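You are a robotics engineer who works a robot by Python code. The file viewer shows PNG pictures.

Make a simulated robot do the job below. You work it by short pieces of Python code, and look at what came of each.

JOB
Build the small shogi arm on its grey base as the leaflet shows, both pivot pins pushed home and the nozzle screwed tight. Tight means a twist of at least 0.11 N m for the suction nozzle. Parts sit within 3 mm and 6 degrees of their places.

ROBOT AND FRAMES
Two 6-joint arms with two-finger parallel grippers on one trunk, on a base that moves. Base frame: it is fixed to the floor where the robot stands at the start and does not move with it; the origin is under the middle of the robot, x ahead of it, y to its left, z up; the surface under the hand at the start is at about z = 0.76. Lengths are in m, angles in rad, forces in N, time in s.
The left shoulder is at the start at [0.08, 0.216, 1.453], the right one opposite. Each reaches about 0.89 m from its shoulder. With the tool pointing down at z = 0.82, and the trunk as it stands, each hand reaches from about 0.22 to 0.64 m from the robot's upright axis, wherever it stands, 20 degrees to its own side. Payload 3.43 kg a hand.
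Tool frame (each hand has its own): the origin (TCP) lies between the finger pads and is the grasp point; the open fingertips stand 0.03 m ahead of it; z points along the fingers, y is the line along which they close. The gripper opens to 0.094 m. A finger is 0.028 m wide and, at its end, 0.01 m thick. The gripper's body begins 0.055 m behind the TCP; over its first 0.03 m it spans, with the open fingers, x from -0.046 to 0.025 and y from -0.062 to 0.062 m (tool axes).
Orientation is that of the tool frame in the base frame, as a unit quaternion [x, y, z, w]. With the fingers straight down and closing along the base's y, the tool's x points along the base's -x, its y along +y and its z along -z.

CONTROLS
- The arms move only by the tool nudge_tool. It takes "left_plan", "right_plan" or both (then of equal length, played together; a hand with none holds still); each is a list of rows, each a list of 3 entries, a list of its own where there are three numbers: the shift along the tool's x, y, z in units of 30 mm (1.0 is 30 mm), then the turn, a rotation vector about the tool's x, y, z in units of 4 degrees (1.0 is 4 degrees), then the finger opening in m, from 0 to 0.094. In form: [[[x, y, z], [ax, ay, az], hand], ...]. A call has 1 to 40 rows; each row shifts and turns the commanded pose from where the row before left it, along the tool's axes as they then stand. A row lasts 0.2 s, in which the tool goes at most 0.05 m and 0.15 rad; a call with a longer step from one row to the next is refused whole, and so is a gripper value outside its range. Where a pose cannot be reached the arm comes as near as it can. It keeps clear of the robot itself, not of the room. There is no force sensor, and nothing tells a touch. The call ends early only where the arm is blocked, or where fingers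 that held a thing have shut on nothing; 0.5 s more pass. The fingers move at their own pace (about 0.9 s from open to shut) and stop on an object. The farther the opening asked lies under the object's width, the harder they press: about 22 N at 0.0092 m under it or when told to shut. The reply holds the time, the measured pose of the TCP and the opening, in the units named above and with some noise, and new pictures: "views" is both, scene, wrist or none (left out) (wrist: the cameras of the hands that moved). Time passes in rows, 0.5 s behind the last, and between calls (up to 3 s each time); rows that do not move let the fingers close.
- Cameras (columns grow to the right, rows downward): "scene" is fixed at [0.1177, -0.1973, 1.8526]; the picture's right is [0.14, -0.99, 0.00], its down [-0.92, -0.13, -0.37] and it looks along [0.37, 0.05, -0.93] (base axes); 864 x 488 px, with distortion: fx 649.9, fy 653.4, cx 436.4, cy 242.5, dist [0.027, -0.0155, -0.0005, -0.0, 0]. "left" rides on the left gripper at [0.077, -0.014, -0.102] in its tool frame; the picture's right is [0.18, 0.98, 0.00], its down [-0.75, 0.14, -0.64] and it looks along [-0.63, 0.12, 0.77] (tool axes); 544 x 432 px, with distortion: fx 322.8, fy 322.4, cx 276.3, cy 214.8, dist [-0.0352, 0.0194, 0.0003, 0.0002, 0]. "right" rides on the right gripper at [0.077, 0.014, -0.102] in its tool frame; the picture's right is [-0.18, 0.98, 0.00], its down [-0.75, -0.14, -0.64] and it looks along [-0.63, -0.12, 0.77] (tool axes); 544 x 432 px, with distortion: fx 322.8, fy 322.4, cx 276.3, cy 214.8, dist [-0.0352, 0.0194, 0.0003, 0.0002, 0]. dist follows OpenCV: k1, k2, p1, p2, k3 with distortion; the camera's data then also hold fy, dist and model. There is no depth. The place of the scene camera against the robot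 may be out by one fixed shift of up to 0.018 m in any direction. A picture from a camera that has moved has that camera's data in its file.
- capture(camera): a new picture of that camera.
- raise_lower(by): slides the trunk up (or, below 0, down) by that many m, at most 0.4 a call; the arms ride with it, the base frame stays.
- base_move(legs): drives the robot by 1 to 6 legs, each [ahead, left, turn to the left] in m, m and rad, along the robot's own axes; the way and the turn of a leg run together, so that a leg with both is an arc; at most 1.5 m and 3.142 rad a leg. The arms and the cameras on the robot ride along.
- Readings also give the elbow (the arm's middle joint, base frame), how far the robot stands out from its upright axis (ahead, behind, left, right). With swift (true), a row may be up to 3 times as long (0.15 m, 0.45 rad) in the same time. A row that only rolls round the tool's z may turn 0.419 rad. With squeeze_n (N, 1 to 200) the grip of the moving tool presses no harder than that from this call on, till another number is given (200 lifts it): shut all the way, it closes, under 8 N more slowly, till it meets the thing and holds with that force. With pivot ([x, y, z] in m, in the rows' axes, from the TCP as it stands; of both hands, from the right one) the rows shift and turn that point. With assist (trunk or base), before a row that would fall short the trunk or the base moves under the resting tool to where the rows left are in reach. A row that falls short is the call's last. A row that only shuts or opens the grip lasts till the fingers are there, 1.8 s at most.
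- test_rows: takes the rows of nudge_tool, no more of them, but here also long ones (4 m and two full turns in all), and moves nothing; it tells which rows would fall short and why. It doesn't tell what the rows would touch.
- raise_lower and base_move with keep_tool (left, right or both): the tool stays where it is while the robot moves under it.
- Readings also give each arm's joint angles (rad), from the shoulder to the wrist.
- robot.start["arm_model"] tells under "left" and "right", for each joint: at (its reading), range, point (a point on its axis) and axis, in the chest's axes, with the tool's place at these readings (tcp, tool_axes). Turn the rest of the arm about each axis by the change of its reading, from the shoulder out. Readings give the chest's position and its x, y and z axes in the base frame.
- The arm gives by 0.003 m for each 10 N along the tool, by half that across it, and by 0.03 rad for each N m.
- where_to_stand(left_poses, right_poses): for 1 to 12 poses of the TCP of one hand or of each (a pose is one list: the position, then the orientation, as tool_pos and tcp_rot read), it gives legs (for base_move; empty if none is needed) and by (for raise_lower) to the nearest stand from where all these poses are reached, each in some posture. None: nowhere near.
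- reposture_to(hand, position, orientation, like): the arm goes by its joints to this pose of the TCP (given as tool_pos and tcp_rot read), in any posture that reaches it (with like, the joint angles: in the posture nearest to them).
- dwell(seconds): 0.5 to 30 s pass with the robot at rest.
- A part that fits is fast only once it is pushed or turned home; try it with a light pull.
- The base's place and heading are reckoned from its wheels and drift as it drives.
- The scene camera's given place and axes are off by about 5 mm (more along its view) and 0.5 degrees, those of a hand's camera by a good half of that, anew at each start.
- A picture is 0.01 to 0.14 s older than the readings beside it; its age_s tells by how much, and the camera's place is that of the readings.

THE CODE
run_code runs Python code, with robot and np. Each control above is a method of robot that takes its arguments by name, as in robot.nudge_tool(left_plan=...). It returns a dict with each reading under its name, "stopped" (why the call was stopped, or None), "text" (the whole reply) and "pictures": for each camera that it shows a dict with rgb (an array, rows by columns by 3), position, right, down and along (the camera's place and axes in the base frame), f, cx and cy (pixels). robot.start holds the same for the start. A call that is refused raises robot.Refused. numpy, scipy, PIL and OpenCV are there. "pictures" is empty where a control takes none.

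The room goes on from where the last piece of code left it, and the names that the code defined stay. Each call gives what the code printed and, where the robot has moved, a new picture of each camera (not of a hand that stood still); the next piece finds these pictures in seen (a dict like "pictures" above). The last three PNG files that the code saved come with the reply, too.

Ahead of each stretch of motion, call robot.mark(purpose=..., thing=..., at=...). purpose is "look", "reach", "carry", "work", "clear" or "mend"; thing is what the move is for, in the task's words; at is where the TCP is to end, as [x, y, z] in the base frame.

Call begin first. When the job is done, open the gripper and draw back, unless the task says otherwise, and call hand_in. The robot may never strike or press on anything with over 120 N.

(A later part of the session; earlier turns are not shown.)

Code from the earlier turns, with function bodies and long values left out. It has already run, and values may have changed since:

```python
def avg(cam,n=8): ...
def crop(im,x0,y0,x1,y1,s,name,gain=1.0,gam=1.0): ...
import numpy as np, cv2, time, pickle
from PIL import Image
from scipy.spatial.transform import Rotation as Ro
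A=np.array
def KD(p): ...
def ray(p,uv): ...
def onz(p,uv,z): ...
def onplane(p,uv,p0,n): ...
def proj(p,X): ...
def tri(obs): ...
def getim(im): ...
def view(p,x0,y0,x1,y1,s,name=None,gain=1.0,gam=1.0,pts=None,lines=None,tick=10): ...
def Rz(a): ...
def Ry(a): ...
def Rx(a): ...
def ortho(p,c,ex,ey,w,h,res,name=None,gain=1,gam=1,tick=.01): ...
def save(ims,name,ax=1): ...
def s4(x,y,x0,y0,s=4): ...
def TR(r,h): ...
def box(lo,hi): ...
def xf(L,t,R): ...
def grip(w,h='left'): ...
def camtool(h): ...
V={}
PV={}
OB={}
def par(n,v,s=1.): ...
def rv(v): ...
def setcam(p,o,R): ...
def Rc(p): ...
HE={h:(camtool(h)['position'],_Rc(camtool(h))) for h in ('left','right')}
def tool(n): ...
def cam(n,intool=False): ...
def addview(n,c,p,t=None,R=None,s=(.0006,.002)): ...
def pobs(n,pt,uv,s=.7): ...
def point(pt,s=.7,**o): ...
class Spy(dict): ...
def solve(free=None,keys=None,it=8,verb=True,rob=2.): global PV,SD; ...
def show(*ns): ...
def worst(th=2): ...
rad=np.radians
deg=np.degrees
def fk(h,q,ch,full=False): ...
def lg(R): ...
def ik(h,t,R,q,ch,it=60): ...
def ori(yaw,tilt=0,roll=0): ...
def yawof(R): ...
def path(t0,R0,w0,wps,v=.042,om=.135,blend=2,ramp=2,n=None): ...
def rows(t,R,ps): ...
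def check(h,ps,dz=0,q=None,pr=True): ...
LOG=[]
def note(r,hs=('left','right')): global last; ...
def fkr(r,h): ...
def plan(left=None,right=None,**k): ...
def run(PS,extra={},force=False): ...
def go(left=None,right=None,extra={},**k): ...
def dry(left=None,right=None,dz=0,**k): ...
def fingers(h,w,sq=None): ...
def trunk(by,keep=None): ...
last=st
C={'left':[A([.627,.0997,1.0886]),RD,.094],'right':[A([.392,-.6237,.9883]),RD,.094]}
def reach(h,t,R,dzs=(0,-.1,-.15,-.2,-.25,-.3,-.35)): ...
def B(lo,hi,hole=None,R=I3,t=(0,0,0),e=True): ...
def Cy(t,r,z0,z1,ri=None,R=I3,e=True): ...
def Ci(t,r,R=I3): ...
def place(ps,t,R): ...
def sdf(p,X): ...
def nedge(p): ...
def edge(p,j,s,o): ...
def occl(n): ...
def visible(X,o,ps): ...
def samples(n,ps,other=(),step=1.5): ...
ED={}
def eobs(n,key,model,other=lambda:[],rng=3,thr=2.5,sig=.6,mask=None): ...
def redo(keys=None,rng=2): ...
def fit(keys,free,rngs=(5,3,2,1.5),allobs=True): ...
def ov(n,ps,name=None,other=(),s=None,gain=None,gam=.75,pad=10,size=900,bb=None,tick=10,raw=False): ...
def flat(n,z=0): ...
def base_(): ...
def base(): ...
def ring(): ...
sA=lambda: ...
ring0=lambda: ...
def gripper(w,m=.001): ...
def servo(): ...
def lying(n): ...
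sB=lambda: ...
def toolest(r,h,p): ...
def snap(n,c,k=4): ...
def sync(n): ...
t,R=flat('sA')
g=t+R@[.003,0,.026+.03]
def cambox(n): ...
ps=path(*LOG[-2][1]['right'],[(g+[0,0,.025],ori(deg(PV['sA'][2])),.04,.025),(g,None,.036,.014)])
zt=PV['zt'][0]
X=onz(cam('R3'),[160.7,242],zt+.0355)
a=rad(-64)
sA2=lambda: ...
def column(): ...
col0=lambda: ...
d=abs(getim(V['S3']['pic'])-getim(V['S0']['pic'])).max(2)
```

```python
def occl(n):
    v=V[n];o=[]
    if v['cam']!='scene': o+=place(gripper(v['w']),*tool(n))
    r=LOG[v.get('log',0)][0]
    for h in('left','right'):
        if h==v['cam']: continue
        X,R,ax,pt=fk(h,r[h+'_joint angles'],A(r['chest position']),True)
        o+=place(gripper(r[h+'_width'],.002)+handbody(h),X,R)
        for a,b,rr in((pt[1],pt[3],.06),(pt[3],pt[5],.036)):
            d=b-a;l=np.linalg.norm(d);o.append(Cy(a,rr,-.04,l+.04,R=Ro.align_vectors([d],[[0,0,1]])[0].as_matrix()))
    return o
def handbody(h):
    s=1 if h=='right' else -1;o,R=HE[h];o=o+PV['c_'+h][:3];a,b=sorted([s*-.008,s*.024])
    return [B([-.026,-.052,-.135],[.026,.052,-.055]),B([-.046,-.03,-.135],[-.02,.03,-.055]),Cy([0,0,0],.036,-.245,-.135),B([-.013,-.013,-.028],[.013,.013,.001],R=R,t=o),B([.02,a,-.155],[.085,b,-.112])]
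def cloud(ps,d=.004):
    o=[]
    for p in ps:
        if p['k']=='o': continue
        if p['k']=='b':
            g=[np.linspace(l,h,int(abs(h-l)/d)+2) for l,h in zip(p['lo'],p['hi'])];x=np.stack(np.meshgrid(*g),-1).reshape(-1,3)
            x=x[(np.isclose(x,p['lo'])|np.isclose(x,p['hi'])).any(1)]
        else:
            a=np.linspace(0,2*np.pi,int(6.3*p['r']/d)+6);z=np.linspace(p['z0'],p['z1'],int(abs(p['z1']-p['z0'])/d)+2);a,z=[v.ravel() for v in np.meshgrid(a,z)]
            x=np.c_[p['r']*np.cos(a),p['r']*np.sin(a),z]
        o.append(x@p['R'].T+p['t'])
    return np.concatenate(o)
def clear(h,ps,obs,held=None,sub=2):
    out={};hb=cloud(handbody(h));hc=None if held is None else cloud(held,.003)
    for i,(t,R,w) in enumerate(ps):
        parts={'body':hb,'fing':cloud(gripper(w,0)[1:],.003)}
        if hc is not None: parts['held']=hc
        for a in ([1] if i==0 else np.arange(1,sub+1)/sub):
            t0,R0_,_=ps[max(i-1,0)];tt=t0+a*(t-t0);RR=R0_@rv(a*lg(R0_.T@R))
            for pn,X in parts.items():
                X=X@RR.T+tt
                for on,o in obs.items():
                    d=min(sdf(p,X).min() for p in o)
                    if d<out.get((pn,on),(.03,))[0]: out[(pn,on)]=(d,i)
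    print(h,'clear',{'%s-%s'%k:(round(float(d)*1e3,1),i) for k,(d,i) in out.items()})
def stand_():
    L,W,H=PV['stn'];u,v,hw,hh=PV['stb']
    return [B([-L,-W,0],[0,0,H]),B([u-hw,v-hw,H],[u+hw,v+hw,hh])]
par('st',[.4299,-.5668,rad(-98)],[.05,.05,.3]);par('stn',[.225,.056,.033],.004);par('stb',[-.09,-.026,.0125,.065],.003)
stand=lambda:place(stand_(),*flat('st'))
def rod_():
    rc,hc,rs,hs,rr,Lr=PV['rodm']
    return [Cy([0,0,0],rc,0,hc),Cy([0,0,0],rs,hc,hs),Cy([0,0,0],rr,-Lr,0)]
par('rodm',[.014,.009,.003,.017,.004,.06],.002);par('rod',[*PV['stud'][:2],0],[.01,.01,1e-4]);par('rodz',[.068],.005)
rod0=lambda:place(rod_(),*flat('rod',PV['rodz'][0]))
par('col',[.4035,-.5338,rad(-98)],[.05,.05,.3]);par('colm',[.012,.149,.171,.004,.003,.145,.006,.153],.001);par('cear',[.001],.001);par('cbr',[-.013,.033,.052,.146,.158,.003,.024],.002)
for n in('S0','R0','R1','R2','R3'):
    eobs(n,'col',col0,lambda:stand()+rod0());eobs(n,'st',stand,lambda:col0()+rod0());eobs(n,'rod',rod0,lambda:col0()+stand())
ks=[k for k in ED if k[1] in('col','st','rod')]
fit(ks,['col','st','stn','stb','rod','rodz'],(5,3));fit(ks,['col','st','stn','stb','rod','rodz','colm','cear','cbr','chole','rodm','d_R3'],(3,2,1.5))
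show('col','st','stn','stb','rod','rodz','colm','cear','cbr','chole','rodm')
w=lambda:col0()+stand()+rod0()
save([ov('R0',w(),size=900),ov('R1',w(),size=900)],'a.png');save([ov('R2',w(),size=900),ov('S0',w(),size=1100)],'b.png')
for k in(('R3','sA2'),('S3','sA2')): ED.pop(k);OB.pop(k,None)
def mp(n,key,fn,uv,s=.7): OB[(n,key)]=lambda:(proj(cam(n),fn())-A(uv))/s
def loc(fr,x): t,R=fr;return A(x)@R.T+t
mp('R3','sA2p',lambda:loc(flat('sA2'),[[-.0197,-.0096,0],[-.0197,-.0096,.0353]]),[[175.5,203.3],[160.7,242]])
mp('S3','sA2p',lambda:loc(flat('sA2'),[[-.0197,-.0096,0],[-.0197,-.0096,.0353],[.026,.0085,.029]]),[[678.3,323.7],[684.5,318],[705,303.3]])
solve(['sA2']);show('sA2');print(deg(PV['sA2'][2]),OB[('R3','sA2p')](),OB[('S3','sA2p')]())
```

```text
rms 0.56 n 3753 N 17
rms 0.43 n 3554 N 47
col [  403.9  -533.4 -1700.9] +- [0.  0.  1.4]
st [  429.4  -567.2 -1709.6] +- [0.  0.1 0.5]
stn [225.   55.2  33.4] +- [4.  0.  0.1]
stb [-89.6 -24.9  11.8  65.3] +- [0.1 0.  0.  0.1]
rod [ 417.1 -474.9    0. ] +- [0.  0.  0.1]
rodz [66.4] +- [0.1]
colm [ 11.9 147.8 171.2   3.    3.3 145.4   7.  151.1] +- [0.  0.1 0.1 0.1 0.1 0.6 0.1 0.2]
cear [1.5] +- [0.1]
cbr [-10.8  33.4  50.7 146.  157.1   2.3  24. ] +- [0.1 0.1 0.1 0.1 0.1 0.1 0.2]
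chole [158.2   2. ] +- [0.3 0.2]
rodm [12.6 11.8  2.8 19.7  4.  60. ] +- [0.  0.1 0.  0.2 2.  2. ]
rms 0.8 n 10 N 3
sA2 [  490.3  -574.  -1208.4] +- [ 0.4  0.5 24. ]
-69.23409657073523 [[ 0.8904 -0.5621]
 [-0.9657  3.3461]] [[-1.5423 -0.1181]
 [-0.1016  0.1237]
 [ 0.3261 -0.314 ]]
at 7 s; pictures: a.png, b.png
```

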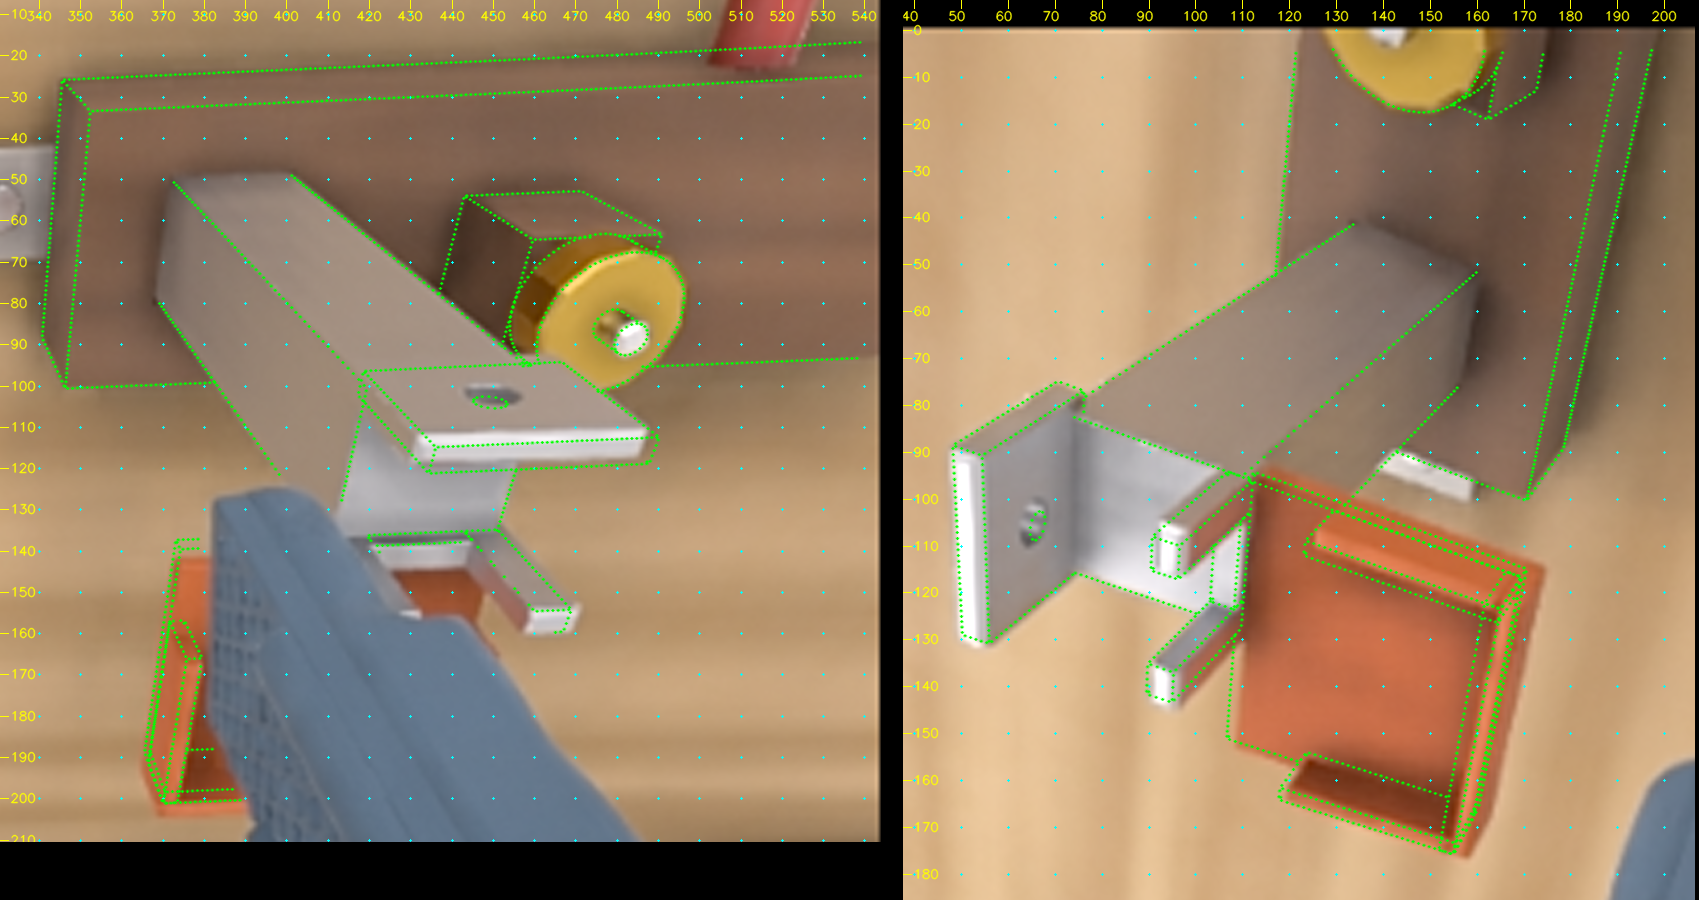

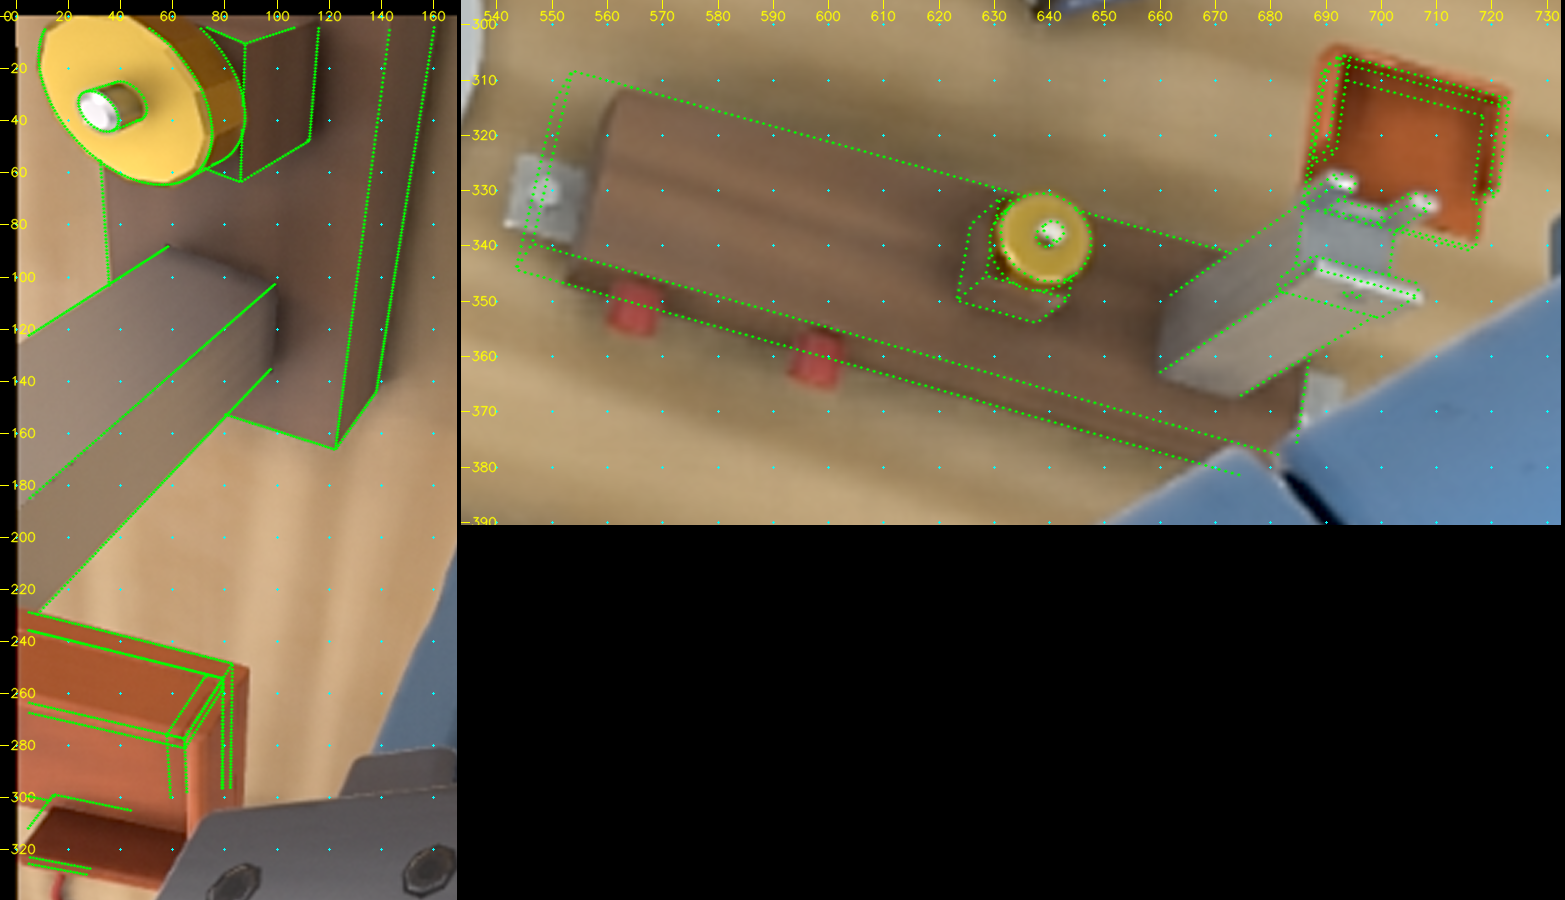

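```python
def column():
    h,H0,H1,e,tk,zb,ps_,zs=PV['colm'];b0,b1,bv,bf,bw,bt,bs=PV['cbr'];zh,rh=PV['chole'];c=h+PV['cear'][0]
    Rh=Rx(np.pi/2)
    return [B([-h,-h,0],[h,h,H0]),B([-h-e,-c,zb],[h,-c+tk,H1]),B([-h,c-tk,H0],[-ps_,c,H1]),B([ps_,c-tk,H0],[h,c,H1]),
     B([-ps_,c-tk,H0],[ps_,c,zs]),B([b0,c,bf-.003],[b1,bv,bf]),B([b0,bs,bf],[b0+bt,bv,bw]),B([b1-bt,bs,bf],[b1,bv,bw]),B([b0,bv-bt,bf],[b1,bv,bw]),
     Ci([0,-c,zh],rh,Rh),Ci([0,-c+tk,zh],rh,Rh)]
def cpts():
    h,H0,H1,e,tk,zb,ps_,zs=PV['colm'];b0,b1,bv,bf,bw,bt,bs=PV['cbr'];zh,rh=PV['chole'];c=h+PV['cear'][0]
    return loc(flat('col'),[[b1,c,bf],[b0,bs,bw],[b0+bt,bs,bw],[b0,bv,bf-.003],[b1,bv,bw],[b1,bs,bw],[b1-bt,bs,bw],[b1-bt,bs,bf],[b0+bt,bv-bt,bw],[b1-bt,bv-bt,bw],[h,-c,H1],[-h-e,-c,H1],[0,-c+tk,zh],[-h,c-tk,H1],[h,c,H1],[0,-c,zh],[-h,c,H1],[rh,-c,zh],[-rh,-c,zh]])
mp('R1','cp',lambda:cpts()[:15],[[108.5,152.7],[125.8,106.3],[125.6,110.7],[174.7,114.5],[158.3,176.7],[119.3,164.3],[120,161.7],[124,155.5],[164.3,124],[155.3,173],[49.3,131],[47.7,89],[65.5,105],[92.3,104.3],[96.5,145]],.4)
mp('R2','cp',lambda:cpts()[[3,7]],[[89.5,250.5],[17,303.5]],.8)
mp('R0','cp',lambda:cpts()[[0,4,10,11,13,15,16,17,18]],[[373.3,142],[368.5,204],[431.5,111.8],[487.3,110.2],[471,152.8],[450,102.2],[469,159.3],[443,102],[457,102.4]],.4)
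par('stn',[.208,.055,.033],.004)
cf=['col','colm','cear','cbr','chole']
solve(cf,[k for k in OB if k[1]=='cp'],rob=30);ks=[k for k in ED if k[1] in('col','st','rod')]
fit(ks,None,(1.5,1.2));show(*cf,'stn','c_right','zt','sA2');worst(1.5)
save([ov('R0',col0(),size=800,other=stand()),ov('R1',col0(),size=800,other=stand())],'a.png')
# leaflet and pump as obstacles
U=Rz(PV['base'][2]);c=cam('S0')
LR=PV['lfR'];LL=onz(c,[470.7,197.5],LR[2]);print(LR,LL,PV['fa1'],PV['fa2'])
TRc=onplane(c,[780.5,102.5],LR,U[:,0]);print('top',TRc,U.T@(TRc-LR),U.T@(PV['fa2']-LR))
print('pump',tri([(cam('S3'),[838,289]),(cam('R1'),[247,243])]),onz(cam('R0'),[[160,158],[80,162]],.761))
```

```text
rms 0.93 n 52 N 21
rms 0.31 n 6574 N 240
col [  403.3  -533.5 -1700.8] +- [0.4 0.4 1.7]
colm [ 13.7 149.5 171.8   0.1   3.6 145.9   7.1 153.4] +- [0.  0.3 0.3 0.1 0.  0.5 0.1 0.4]
cear [0.4] +- [0.1]
cbr [-13.   33.7  53.8 149.5 159.    2.8  25.4] +- [0.1 0.1 0.1 0.2 0.3 0.  0.1]
chole [160.1   3.3] +- [0.3 0.1]
stn [206.1  54.8  35.6] +- [0.4 0.1 0.2]
c_right [ 3.  -0.   2.2 -0.4 -0.5 -3. ] +- [0.4 0.3 0.9 1.  1.3 1.3]
zt [759.9] +- [0.9]
sA2 [  489.9  -575.2 -1185.1] +- [ 0.6  0.7 24.9]
('R2', 'cp') [-0.5 -0.6 -2.5 -1.9]
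[ 0.6005 -0.5978  0.7649] [ 0.6581 -0.1816  0.7649] [ 0.6259 -0.5141  0.7887] [ 0.6429 -0.5167  0.8187]
top [ 0.7491 -0.6188  1.0245] [0.     0.1501 0.2596] [-0.0862  0.0307  0.0538]
pump (array([ 0.568 , -0.8308,  0.7347]), [array([-8.6,  8.9]), array([6.5, 9.9])]) [[ 0.4716 -0.7769  0.761 ]
 [ 0.4591 -0.8721  0.761 ]]
at 7 s; pictures: a.png
```

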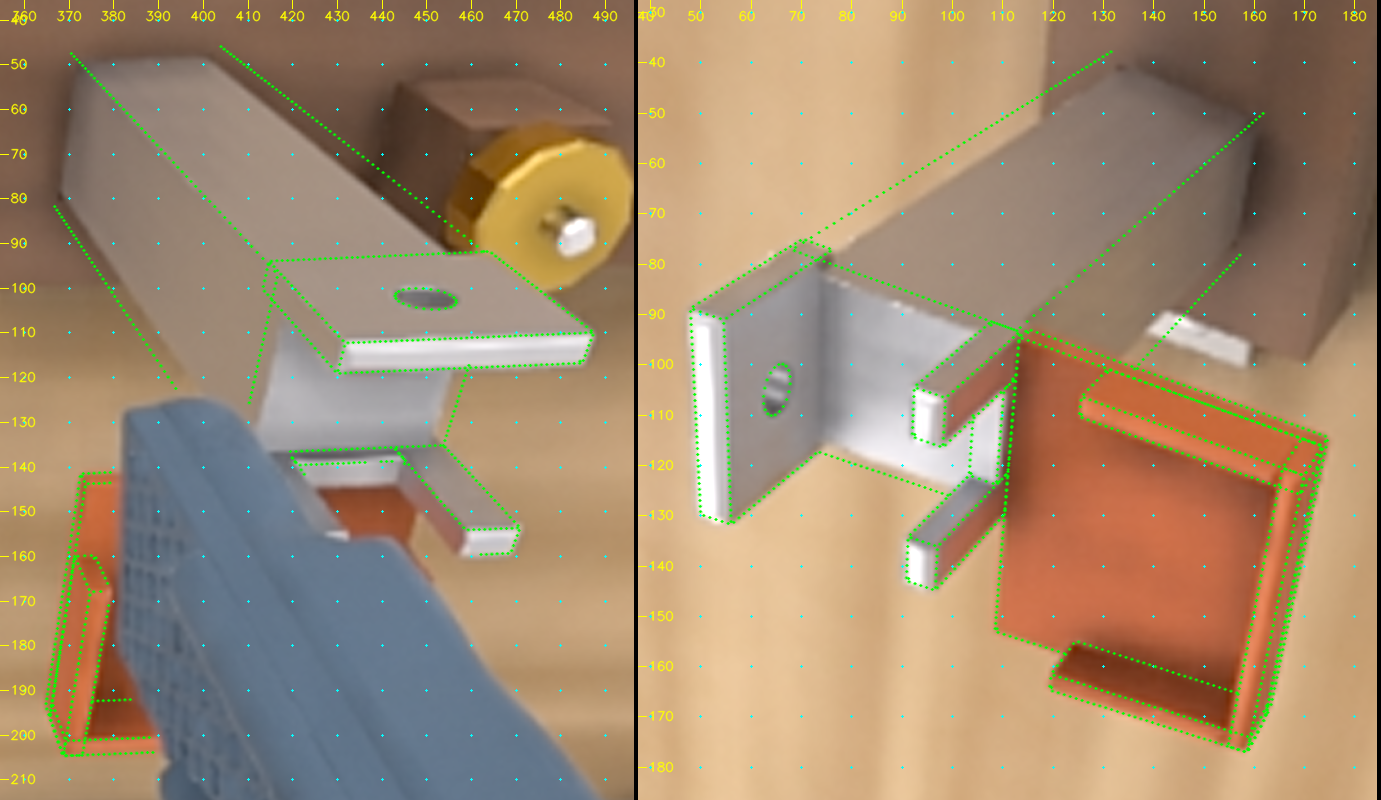

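```python
def column():
    h,H0,H1,e,tk,zb,ps_,zs=PV['colm'];b0,b1,bv,bf,bw,bt,bs=PV['cbr'];zh,rh=PV['chole'];c=PV['cear'][0]
    Rh=Rx(np.pi/2)
    return [B([-h,-h,PV['cbot'][0]],[h,h,H0]),B([-e,-c,zb],[e,-c+tk,H1]),B([-e,c-tk,zb],[-ps_,c,H1]),B([ps_,c-tk,zb],[e,c,H1]),
     B([-ps_,c-tk,zb],[ps_,c,zs]),B([b0,c,bf-.003],[b1,bv,bf]),B([b0,bs,bf],[b0+bt,bv,bw]),B([b1-bt,bs,bf],[b1,bv,bw]),B([b0,bv-bt,bf],[b1,bv,bw]),
     Ci([0,-c,zh],rh,Rh),Ci([0,-c+tk,zh],rh,Rh)]
def cpts():
    _,H0,H1,h,tk,zb,ps_,zs=PV['colm'];b0,b1,bv,bf,bw,bt,bs=PV['cbr'];zh,rh=PV['chole'];c=PV['cear'][0];e=0
    return loc(flat('col'),[[b1,c,bf],[b0,bs,bw],[b0+bt,bs,bw],[b0,bv,bf-.003],[b1,bv,bw],[b1,bs,bw],[b1-bt,bs,bw],[b1-bt,bs,bf],[b0+bt,bv-bt,bw],[b1-bt,bv-bt,bw],[h,-c,H1],[-h-e,-c,H1],[0,-c+tk,zh],[-h,c-tk,H1],[h,c,H1],[0,-c,zh],[-h,c,H1],[rh,-c,zh],[-rh,-c,zh]])
par('colm',[.0118,.1495,.1718,.0137,.0036,.146,.0071,.1534],.001);par('cear',[.014],.001);par('cbot',[.008],.01)
fit(ks,None,(1.5,1.2));show(*cf,'c_right','zt','sA2')
ov('R1',col0(),'a.png',size=600,other=stand())
leaf=[B([-.422,0,-.004],[0,.302,.002],R=U@Rx(rad(60)),t=LR.copy())]
pump=[B([.43,-.89,.76],[.56,-.76,.86])]
table=[B([-.5,-.32,-.03],[1.2,.32,0],R=U,t=[.5795,.128,.761])]
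def pathfrom(h,wps,**k): return [tuple(C[h])]+path(*C[h],wps,**k)
t,R=flat('sA2');ya=deg(PV['sA2'][2])
for tl in(-14,-18,-22):
    Rg=ori(ya,tl);tip=t+R@[.002,0,.024+.0133*np.sin(rad(-tl))];g=tip-Rg[:,2]*.03;pre=g-Rg[:,2]*.035
    W=[(C['right'][0]+[.004,-.01,.035],None,.044,.02),(pre+R@[0,.04,0],Rg,None,.025),(pre,None,None,.02)]
    ps=pathfrom('right',W+[(g,None,None,.012)]);print(tl,g)
    clear('right',ps,dict(col=col0(),st=stand()+rod0(),leaf=leaf,pump=pump,sv=sA2()))
    for dz in(0,-.05,-.1):check('right',ps,dz)
    Rp=ori(deg(PV['base'][2])+180,tl);p=loc(flat('base'),[.008,0,.038])-Rp[:,2]*.03
    for dz in(-.1,-.14,-.18):check('right',path(g,Rg,0,[(p+[0,0,.06],Rp,0),(p,Rp,0)]),dz)
```

```text
rms 0.3 n 6949 N 241
col [  403.2  -533.6 -1702.3] +- [0.4 0.4 1.7]
colm [ 11.8 150.1 172.3  13.8   3.6 146.6   7.1 153. ] +- [0.  0.3 0.3 0.1 0.  0.4 0.1 0.3]
cear [14.1] +- [0.]
cbr [-13.1  33.5  53.8 149.9 159.4   2.9  25.4] +- [0.1 0.1 0.1 0.2 0.2 0.  0.1]
chole [160.6   3.3] +- [0.3 0.1]
c_right [ 2.8 -0.1  2.1  1.1 -0.4 -2.8] +- [0.4 0.3 0.9 1.  1.3 1.3]
zt [759.6] +- [0.9]
sA2 [  489.7  -575.2 -1183.5] +- [ 0.6  0.7 24.9]
-14 [ 0.4932 -0.5838  0.8159]
right clear {'body-col': (10.9, 12), 'fing-col': (20.0, 9), 'fing-sv': (11.9, 8), 'fing-st': (23.3, 12)}
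right 13 rows err 0.0000 margin [1.1  1.29 0.55 2.76 0.25 2.42] end [ 0.77  0.82  0.59  0.1  -1.63  0.41] elbow [ 0.29 -0.42  1.1 ] minz 1.03 maxdq 0.24
right 13 rows err 0.0000 margin [1.1  1.33 0.79 2.76 0.11 2.42] end [ 0.77  0.77  0.84  0.1  -1.84  0.43] elbow [ 0.28 -0.41  1.04] minz 0.98 maxdq 0.20
right 13 rows err 0.0104 margin [1.1  1.31 0.92 2.75 0.   2.42] end [ 0.77  0.77  1.    0.11 -1.99  0.45] elbow [ 0.28 -0.41  0.99] minz 0.94 maxdq 0.18
right 23 rows err 0.1024 margin [1.12 1.19 0.61 2.68 0.   2.19] end [-0.66  0.97  0.64 -0.17 -1.79 -0.8 ] elbow [ 0.33 -0.02  1.05] minz 0.93 maxdq 0.14
right 23 rows err 0.1401 margin [1.12 1.19 0.74 2.68 0.   2.17] end [-0.66  0.97  0.77 -0.18 -1.91 -0.82] elbow [ 0.33 -0.02  1.01] minz 0.90 maxdq 0.13
right 23 rows err 0.1797 margin [1.12 1.15 0.82 2.66 0.   2.15] end [-0.66  0.99  0.86 -0.19 -2.01 -0.84] elbow [ 0.34 -0.02  0.97] minz 0.88 maxdq 0.13
-18 [ 0.4939 -0.5857  0.8163]
right clear {'body-col': (12.9, 2), 'fing-col': (23.1, 2), 'fing-sv': (11.6, 7), 'fing-st': (24.2, 12)}
right 13 rows err 0.0055 margin [1.09 1.12 0.2  2.74 0.25 2.42] end [ 0.78  0.97  0.28  0.12 -1.54  0.39] elbow [ 0.32 -0.45  1.18] minz 1.03 maxdq 0.41
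right 13 rows err 0.0000 margin [1.09 1.24 0.6  2.73 0.1  2.42] end [ 0.78  0.85  0.68  0.13 -1.82  0.42] elbow [ 0.29 -0.42  1.06] minz 0.98 maxdq 0.26
right 13 rows err 0.0092 margin [1.09 1.25 0.78 2.72 0.   2.42] end [ 0.78  0.83  0.87  0.13 -1.99  0.44] elbow [ 0.29 -0.42  1.01] minz 0.94 maxdq 0.23
right 23 rows err 0.1129 margin [1.11 1.09 0.38 2.64 0.   2.21] end [-0.67  1.08  0.41 -0.22 -1.72 -0.76] elbow [ 0.34 -0.    1.08] minz 0.93 maxdq 0.17
right 23 rows err 0.1507 margin [1.11 1.13 0.59 2.63 0.   2.18] end [-0.67  1.04  0.62 -0.22 -1.88 -0.8 ] elbow [ 0.34 -0.01  1.03] minz 0.91 maxdq 0.15
right 23 rows err 0.1900 margin [1.11 1.1  0.7  2.61 0.   2.15] end [-0.67  1.04  0.73 -0.23 -2.   -0.83] elbow [ 0.34 -0.01  0.99] minz 0.89 maxdq 0.14
-22 [ 0.4947 -0.5875  0.8164]
right clear {'body-col': (12.2, 3), 'fing-col': (23.1, 2), 'fing-sv': (11.1, 6), 'fing-st': (25.0, 12)}
right 13 rows err 0.0208 margin [1.08 1.23 0.45 2.71 0.25 2.42] end [ 0.79  0.88  0.48  0.14 -1.71  0.39] elbow [ 0.31 -0.45  1.16] minz 1.03 maxdq 0.45
right 13 rows err 0.0150 margin [1.08 0.95 0.   2.71 0.1  2.42] end [ 0.79  1.16  0.03  0.15 -1.54  0.37] elbow [ 0.33 -0.46  1.16] minz 0.98 maxdq 0.44
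right 13 rows err 0.0104 margin [1.08 1.15 0.56 2.7  0.   2.42] end [ 0.79  0.9   0.72  0.16 -1.97  0.43] elbow [ 0.3  -0.43  1.03] minz 0.94 maxdq 0.28
right 23 rows err 0.1219 margin [1.1  1.02 0.27 2.6  0.   2.24] end [-0.69  1.11  0.33 -0.25 -1.73 -0.74] elbow [0.35 0.01 1.14] minz 0.94 maxdq 0.27
right 23 rows err 0.1597 margin [1.1  1.01 0.32 2.58 0.   2.2 ] end [-0.69  1.16  0.36 -0.26 -1.8  -0.76] elbow [0.35 0.01 1.07] minz 0.92 maxdq 0.17
right 23 rows err 0.1987 margin [1.1  1.05 0.53 2.57 0.   2.17] end [-0.69  1.12  0.57 -0.28 -1.96 -0.81] elbow [0.34 0.   1.02] minz 0.90 maxdq 0.16
at 7 s; pictures: a.png
```

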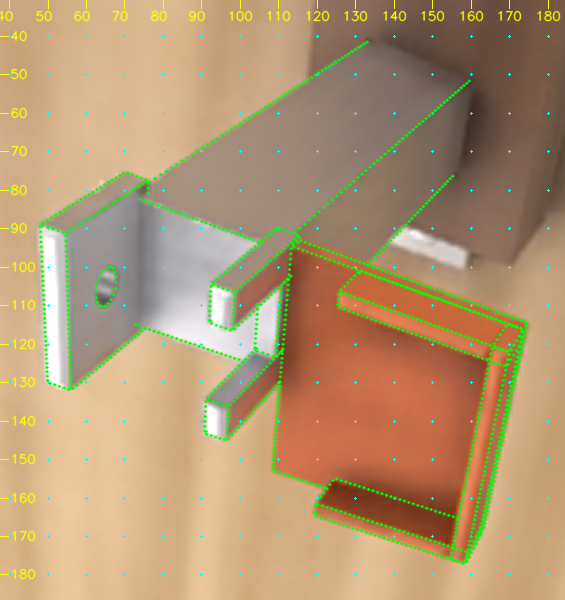

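```python
tl=-15;Rg=ori(ya,tl);tip=t+R@[.002,0,.024+.0133*np.sin(rad(-tl))];g=tip-Rg[:,2]*.03;pre=g-Rg[:,2]*.033
robot.mark(purpose='reach',thing='upright servo for the base, at its new place',at=g.tolist())
W=[(C['right'][0]+[.004,-.01,.033],None,.044,.02),(pre+R@[0,.04,0],Rg,None,.025),(pre,None,None,.02)]
clear('right',pathfrom('right',W+[(g,None,None,.012)]),dict(col=col0(),st=stand()+rod0(),leaf=leaf,pump=pump,sv=sA2()))
go(right=W);snap('R4','right')
ov('R4',sA2(),'a.png',pad=30)
```

```text
right clear {'body-col': (11.8, 3), 'fing-col': (21.1, 8), 'fing-sv': (9.9, 7), 'fing-st': (23.5, 11)}
right cmd [ 0.4966 -0.5922  0.8479] read-cmd [ 0.2 -1.2  0.2] [ 2.1 -4.7 -0.5] fk-cmd [ 0.4 -1.1  0.4] [ 2.7 -6.5  0.8] w 0.0424
at 9 s; pictures: scene, right, a.png
```

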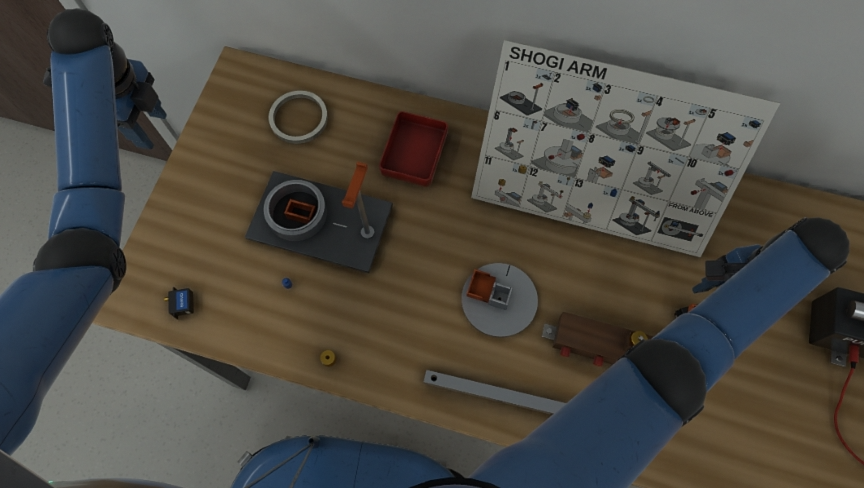

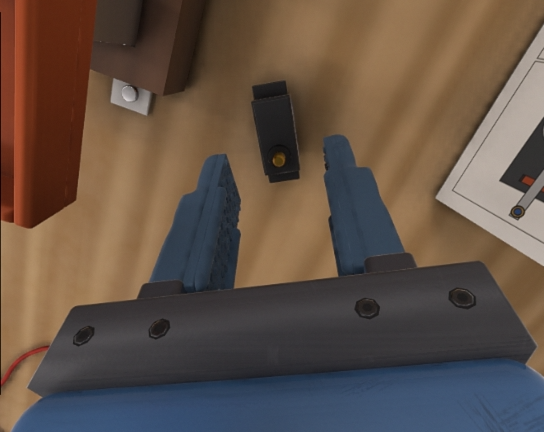

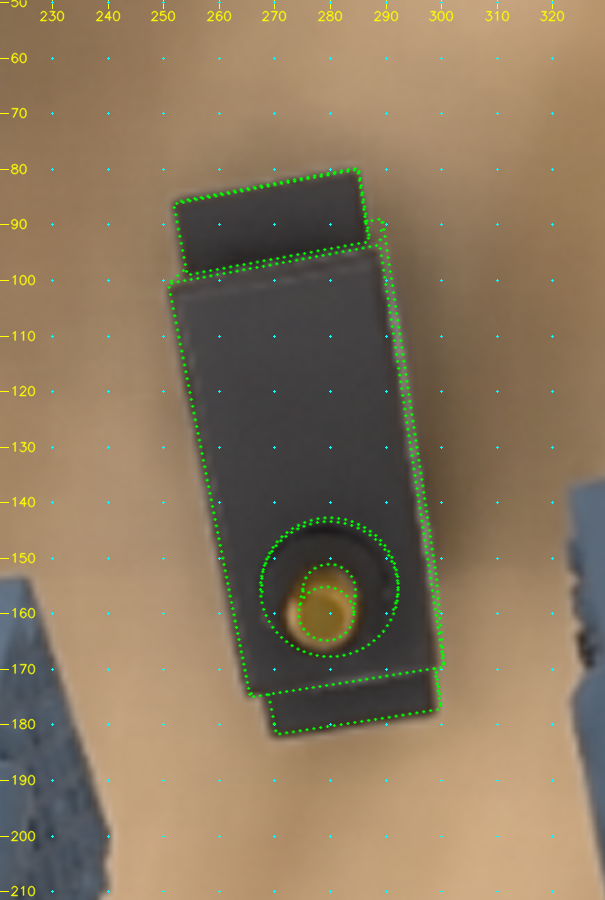

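```python
eobs('R4','sA2',sA2);eobs('R4','col',col0,stand);eobs('R4','st',stand,col0);point('lfR',R4=[436.5,199],s=1.5);point('lfR2',R4=[453,192.5],s=1.5)
PV['sv'][7]=.006;PV['sv'][9]=.003
fit([k for k in ED if k[0]=='R4' or k[1]=='sA'],None,(3,2,1.2));show('sA2','sv','zt','d_R4','c_right')
C['right'][1]=rv([.0019,-.0033,0])@C['right'][1]
t,R=flat('sA2');ya=deg(PV['sA2'][2]);Rg=ori(ya,tl);tip=t+R@[.002,0,.024+.0133*np.sin(rad(-tl))];g=tip-Rg[:,2]*.03
go(right=[(g,Rg,.036,.012)]);snap('R5','right')
ov('R5',sA2(),'a.png',pad=30,size=700)
```

```text
rms 0.3 n 7986 N 247
sA2 [  489.5  -575.2 -1191.2] +- [0.3 0.4 2.7]
sv [39.7 19.4 35.7 53.2 25.5 28.6 10.2  6.3  2.2  3.   9.1 17.5] +- [0.1 0.1 0.2 0.2 0.7 0.4 0.2 0.1 0.5 0.1 0.5 0.1]
zt [759.5] +- [0.8]
d_R4 [ 0.   0.2 -0.3  3.5 -1.4  1.6] +- [0.3 0.3 0.3 1.  0.9 1. ]
c_right [ 2.5 -0.3  2.3  2.3  0.6 -3.1] +- [0.4 0.3 0.8 0.8 1.1 1.2]
right cmd [ 0.4931 -0.5843  0.816 ] read-cmd [-1.2 -1.1 -1. ] [ 5.6 -1.6  0.1] fk-cmd [-0.9 -0.9 -0.2] [ 3.8 -2.3 -0.6] w 0.0369
at 11 s; pictures: scene, right, a.png
```

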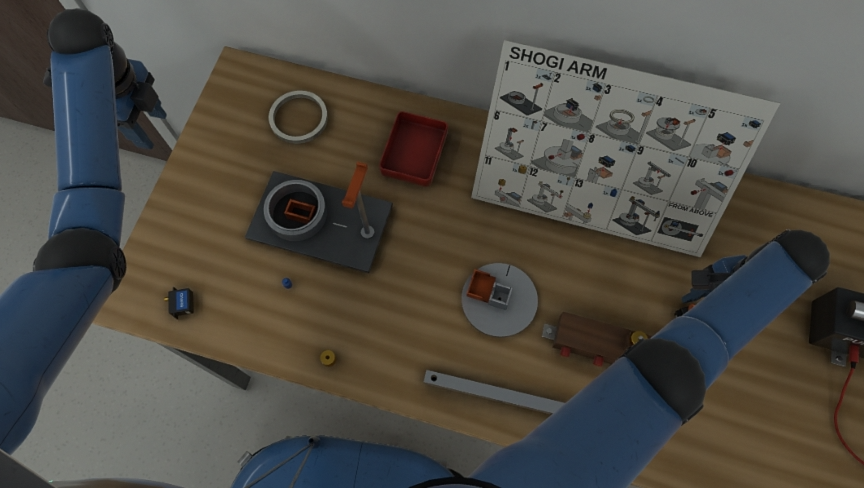

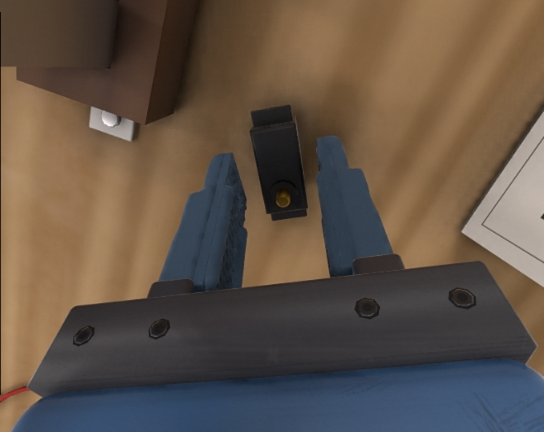

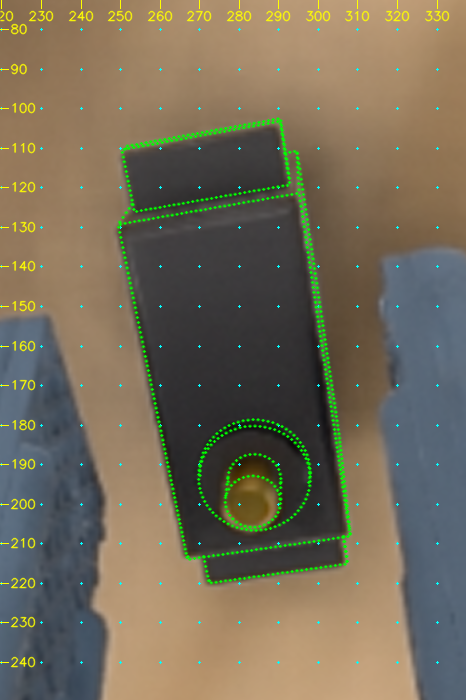

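```python
fingers('right',0);snap('R6','right')
for n in('R5','R6'): eobs(n,'col',col0,stand);eobs(n,'st',stand,col0)
eobs('R5','sA2',sA2)
fit([k for k in ED if k[0] in('R5','R6')],['d_R5','d_R6','sA2','sv'],(3,2,1.2))
HB={}
def hold(name,n,fr,s=(.002,.02)):
    t,R=tool(n);HB[name]=(R.T@(fr[0]-t),R.T@fr[1]);par(name,np.zeros(6),[s[0]]*3+[s[1]]*3 if len(s)==2 else s)
def inhand(name): t,R=HB[name];d=PV[name];return t+R@d[:3],R@rv(d[3:])
def comp(a,b): return a[0]+a[1]@b[0],a[1]@b[1]
def inv(a): return -a[1].T@a[0],a[1].T
def heldfr(name,n): return comp(tool(n),inhand(name))
def toolfor(name,fr): return comp(fr,inv(inhand(name)))
hold('hA','R6',flat('sA2'),[.001,.002,.0004,.01,.005,.02]);eobs('R6','hA',lambda:place(servo(),*heldfr('hA','R6')));fit([('R6','hA')],['hA'],(3,2,1.2));show('hA');print(inhand('hA'))
ov('R6',place(servo(),*heldfr('hA','R6')),'a.png',pad=30,size=700)
def seatA(dz=0): p=PV['pock'];return comp(flat('base'),(A([(p[0]+p[1])/2,0,PV['plate'][3]+dz]),Rz(np.pi)))
tp,Rp=toolfor('hA',seatA(.055));print(tp,yawof(Rp))
def lean(h,t,R,a):
    d=A(t[:2])-[.08,.216 if h=='left' else -.216];d=d/np.linalg.norm(d);return A(t),rv(A([d[1],-d[0],0])*rad(a))@R
g=C['right'][0];R=flat('sA2')[1]
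W=[(g-Rg[:,2]*.035,None,None,.015),(g-Rg[:,2]*.06+R@[0,.035,0],None,None,.025),(*lean('right',[.52,-.50,.95],ori(-50,-5),8),None),(*lean('right',[.49,-.25,.99],ori(0,0),22),None),(*lean('right',[.46,.03,.96],ori(60,-10),16),None),(*lean('right',[.51,.13,.91],Rp,4),None),(tp,Rp,None,.025)]
obs=dict(col=col0(),st=stand()+rod0(),leaf=leaf,pump=pump,base=base())
for dz in(0,-.03,-.06,-.09):
    dry(right=W,dz=dz);check('right',path(tp,Rp,0,[(*toolfor('hA',seatA()),0)]),dz,q=check('right',path(*C['right'],W),dz,pr=False)[0])
clear('right',pathfrom('right',W),obs,place(servo(),*inhand('hA')))
```

```text
right cmd [ 0.4931 -0.5843  0.816 ] read-cmd [-0.2 -0.7 -1.9] [ 5.6 -1.6  0.1] fk-cmd [-0.3  0.1 -1.5] [ 4.5 -1.4  0.6] w 0.0191
rms 0.29 n 1388 N 27
rms 0.37 n 166 N 6
hA [ 0.3 -0.8  0.2  4.8 -2.9 -6.6] +- [0.1 0.3 0.2 7.2 3.5 3.3]
(array([-0.0056, -0.    ,  0.0559]), array([[-0.9645, -0.0059,  0.2639],
       [-0.0068,  1.    , -0.0023],
       [-0.2639, -0.004 , -0.9646]]))
[0.5793 0.1272 0.8794] 82.35661165041704
right 31 rows err 0.0348 margin [1.1  0.97 0.   2.68 0.   2.24] end [-0.66  1.2   0.03 -0.19 -1.41 -0.72] elbow [ 0.35 -0.01  1.18] minz 0.97 maxdq 0.39
right 4 rows err 0.0252 margin [1.2  0.98 0.   2.68 0.61 2.28] end [-0.66  1.12  0.03 -0.18 -1.34 -0.71] elbow [ 0.33 -0.02  1.15] minz 1.15 maxdq 0.04
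right 31 rows err 0.0634 margin [1.1  1.15 0.28 2.67 0.   2.22] end [-0.66  1.01  0.51 -0.19 -1.71 -0.78] elbow [ 0.34 -0.01  1.13] minz 0.95 maxdq 0.27
right 4 rows err 0.0148 margin [1.2  1.07 0.21 2.68 0.34 2.23] end [-0.66  1.02  0.33 -0.18 -1.54 -0.75] elbow [ 0.35 -0.    1.18] minz 1.14 maxdq 0.20
right 31 rows err 0.0942 margin [1.1  1.18 0.24 2.66 0.   2.2 ] end [-0.66  0.99  0.65 -0.19 -1.82 -0.8 ] elbow [ 0.33 -0.02  1.09] minz 0.93 maxdq 0.25
right 4 rows err 0.0012 margin [1.2  1.01 0.09 2.67 0.21 2.2 ] end [-0.66  1.15  0.13 -0.19 -1.47 -0.74] elbow [ 0.35 -0.01  1.13] minz 1.09 maxdq 0.23
right 31 rows err 0.1292 margin [1.1  1.18 0.2  2.65 0.   2.18] end [-0.66  0.99  0.75 -0.2  -1.92 -0.82] elbow [ 0.33 -0.02  1.06] minz 0.91 maxdq 0.24
right 4 rows err 0.0000 margin [1.2  1.16 0.5  2.67 0.11 2.18] end [-0.66  1.    0.54 -0.19 -1.73 -0.78] elbow [ 0.34 -0.01  1.07] minz 1.06 maxdq 0.08
right clear {'body-col': (12.2, 0), 'fing-col': (24.7, 1), 'held-base': (22.3, 31), 'fing-base': (29.4, 22)}
at 12 s; pictures: scene, right, a.png
```

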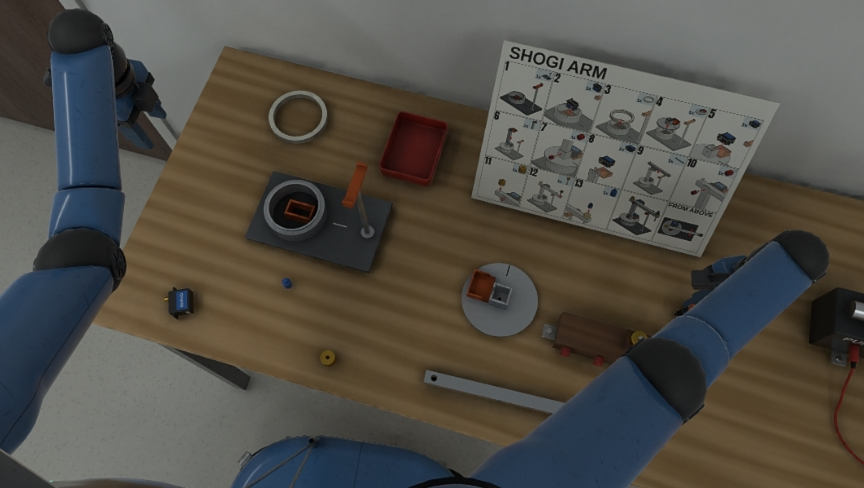

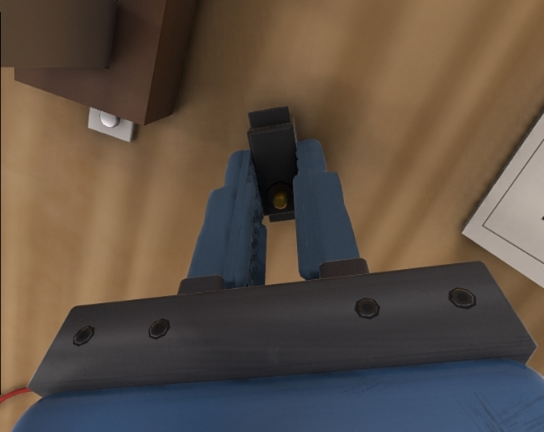

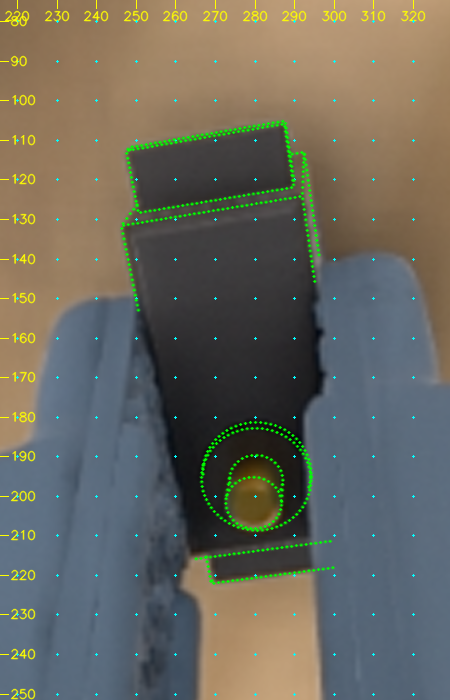

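```python
def errs(h,ps,dz=0):
    q=A(last[h+'_joint angles']);ch=A(last['chest position'])+[0,0,dz];o=[]
    for t,R,w in ps: q,e,pt=ik(h,t,R,q,ch);o.append((round(e*1e3),round(q[3],2),round(q[5],2)))
    print(' '.join('%d:%d/%.2f/%.2f'%(i,*v) for i,v in enumerate(o)))
W=[(g-Rg[:,2]*.035,None,None,.015),(g-Rg[:,2]*.06+R@[0,.035,0],None,None,.025),(*lean('right',[.535,-.50,.93],ori(-50,-5),8),None),(*lean('right',[.52,-.25,.94],ori(0,0),16),None),(*lean('right',[.455,.03,.945],ori(60,-10),18),None),(*lean('right',[.50,.135,.96],Rp,10),None),(tp+[0,0,.09],Rp,None,.025)]
errs('right',path(*C['right'],W))
clear('right',pathfrom('right',W),obs,place(servo(),*inhand('hA')))
print(robot.test_rows(right_plan=rows(*C['right'][:2],path(*C['right'],W)))['text'])
```

```text
0:0/0.54/-1.63 1:0/0.58/-1.67 2:0/0.61/-1.71 3:0/0.59/-1.72 4:0/0.65/-1.75 5:0/0.88/-1.83 6:0/1.15/-1.90 7:0/1.35/-1.94 8:0/1.51/-1.96 9:0/1.63/-1.98 10:0/1.74/-1.99 11:0/1.82/-1.98 12:0/1.89/-1.98 13:0/1.96/-1.97 14:0/2.00/-1.95 15:0/2.04/-1.96 16:0/2.06/-1.98 17:0/2.07/-1.99 18:1/2.06/-2.01 19:6/2.05/-2.01 20:10/2.03/-2.01 21:13/1.99/-2.01 22:16/1.93/-2.01 23:19/1.82/-2.01 24:21/1.67/-2.01 25:17/1.50/-2.01 26:12/1.33/-2.01 27:5/1.17/-2.01 28:0/0.99/-1.99 29:0/0.82/-1.94 30:0/0.75/-1.92
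right clear {'body-col': (12.2, 0), 'fing-col': (24.8, 1), 'held-base': (25.8, 22), 'fing-base': (27.8, 22)}
right hand would fall short: row 20, 21, 23, 24, 25, 26, 27, 28, 29, 30 (row 20: joint 5 at its end (1 is at the shoulder); short by 0.012 m and 0.052 rad; another posture of the arm reaches the last pose; with assist the robot looks for a place from which the rows are in reach)
at 12 s; pictures: scene
```

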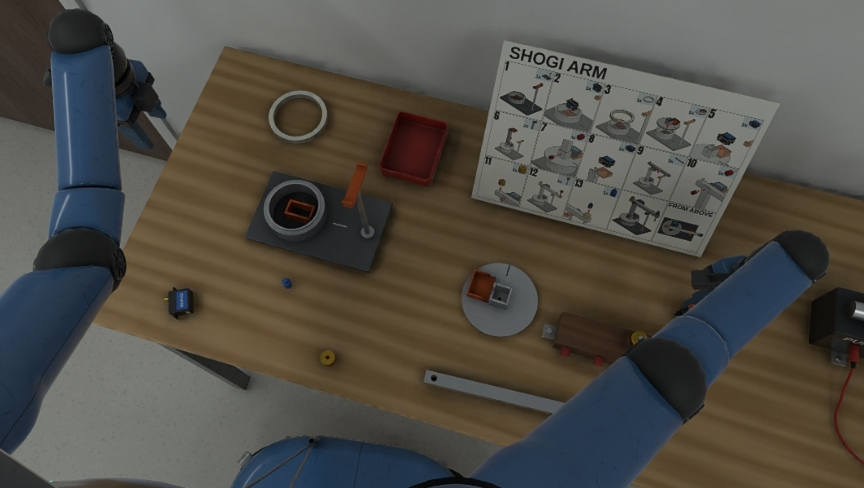

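```python
def autolean(h,ps,lim=1.965,dz=0):
    q=A(last[h+'_joint angles']);ch=A(last['chest position'])+[0,0,dz];need=[]
    for t,R,w in ps:
        for a in range(0,40):
            q1,e,_=ik(h,*lean(h,t,R,a),q,ch)
            if q1[5]>-lim: break
        q=q1;need.append(a)
    need=A(need,float);n=len(ps);i=np.arange(n)
    if not need.any(): return ps
    a=np.max([need[j]*np.cos(np.clip((i-j)/max(4,need[j]*.6),-1,1)*np.pi/2)**2 for j in range(n)],0)
    a=np.minimum(a,np.maximum(need,(n-1-i)*2.5));a[-1]=0
    print('lean',a.round().astype(int).tolist())
    return [(*lean(h,t,R,x),w) for (t,R,w),x in zip(ps,a)]
def maxstep(h,ps):
    r=rows(*C[h][:2],ps);return max(np.linalg.norm(x[0])*.03 for x in r),max(rad(np.linalg.norm(x[1])*4) for x in r)
W=[(g-Rg[:,2]*.035,None,None,.015),(g-Rg[:,2]*.06+R@[0,.035,0],None,None,.025),(*lean('right',[.535,-.50,.93],ori(-50,-5),9),None),(*lean('right',[.52,-.25,.935],ori(0,0),18),None),(*lean('right',[.45,.03,.94],ori(60,-10),23),None),(*lean('right',[.50,.135,.955],Rp,15),None),(tp+[0,0,.09],Rp,None,.025)]
ps=autolean('right',path(*C['right'],W));check('right',ps);print(maxstep('right',ps))
clear('right',ps,obs,place(servo(),*inhand('hA')))
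robot.mark(purpose='carry',thing='upright servo into the pocket of the base',at=toolfor('hA',seatA())[0].tolist())
run({'right':ps});snap('R7','right');snap('S4','scene')
ov('R7',base()+place(servo(),*heldfr('hA','R7')),'a.png',size=1200)
```

```text
lean [0, 0, 0, 0, 0, 0, 0, 0, 0, 0, 0, 0, 0, 0, 0, 0, 0, 0, 0, 1, 1, 1, 2, 3, 3, 4, 4, 4, 3, 2, 0]
right 31 rows err 0.0000 margin [1.1  1.18 0.47 2.66 0.04 2.18] end [-0.66  0.99  0.75 -0.2  -1.92 -0.82] elbow [ 0.33 -0.02  1.15] minz 0.97 maxdq 0.27
(np.float64(0.03702201567440485), np.float64(0.13127693623777642))
right clear {'body-col': (13.0, 0), 'fing-col': (24.8, 0), 'held-base': (28.0, 21), 'fing-base': (29.6, 21)}
right cmd [0.5793 0.1272 0.9694] read-cmd [ 0.1 -1.  -0.1] [2.9 1.5 0.7] fk-cmd [1.2 0.4 0.9] [ 2.6 -0.7  0.7] w 0.0191
at 18 s; pictures: scene, right, a.png
```

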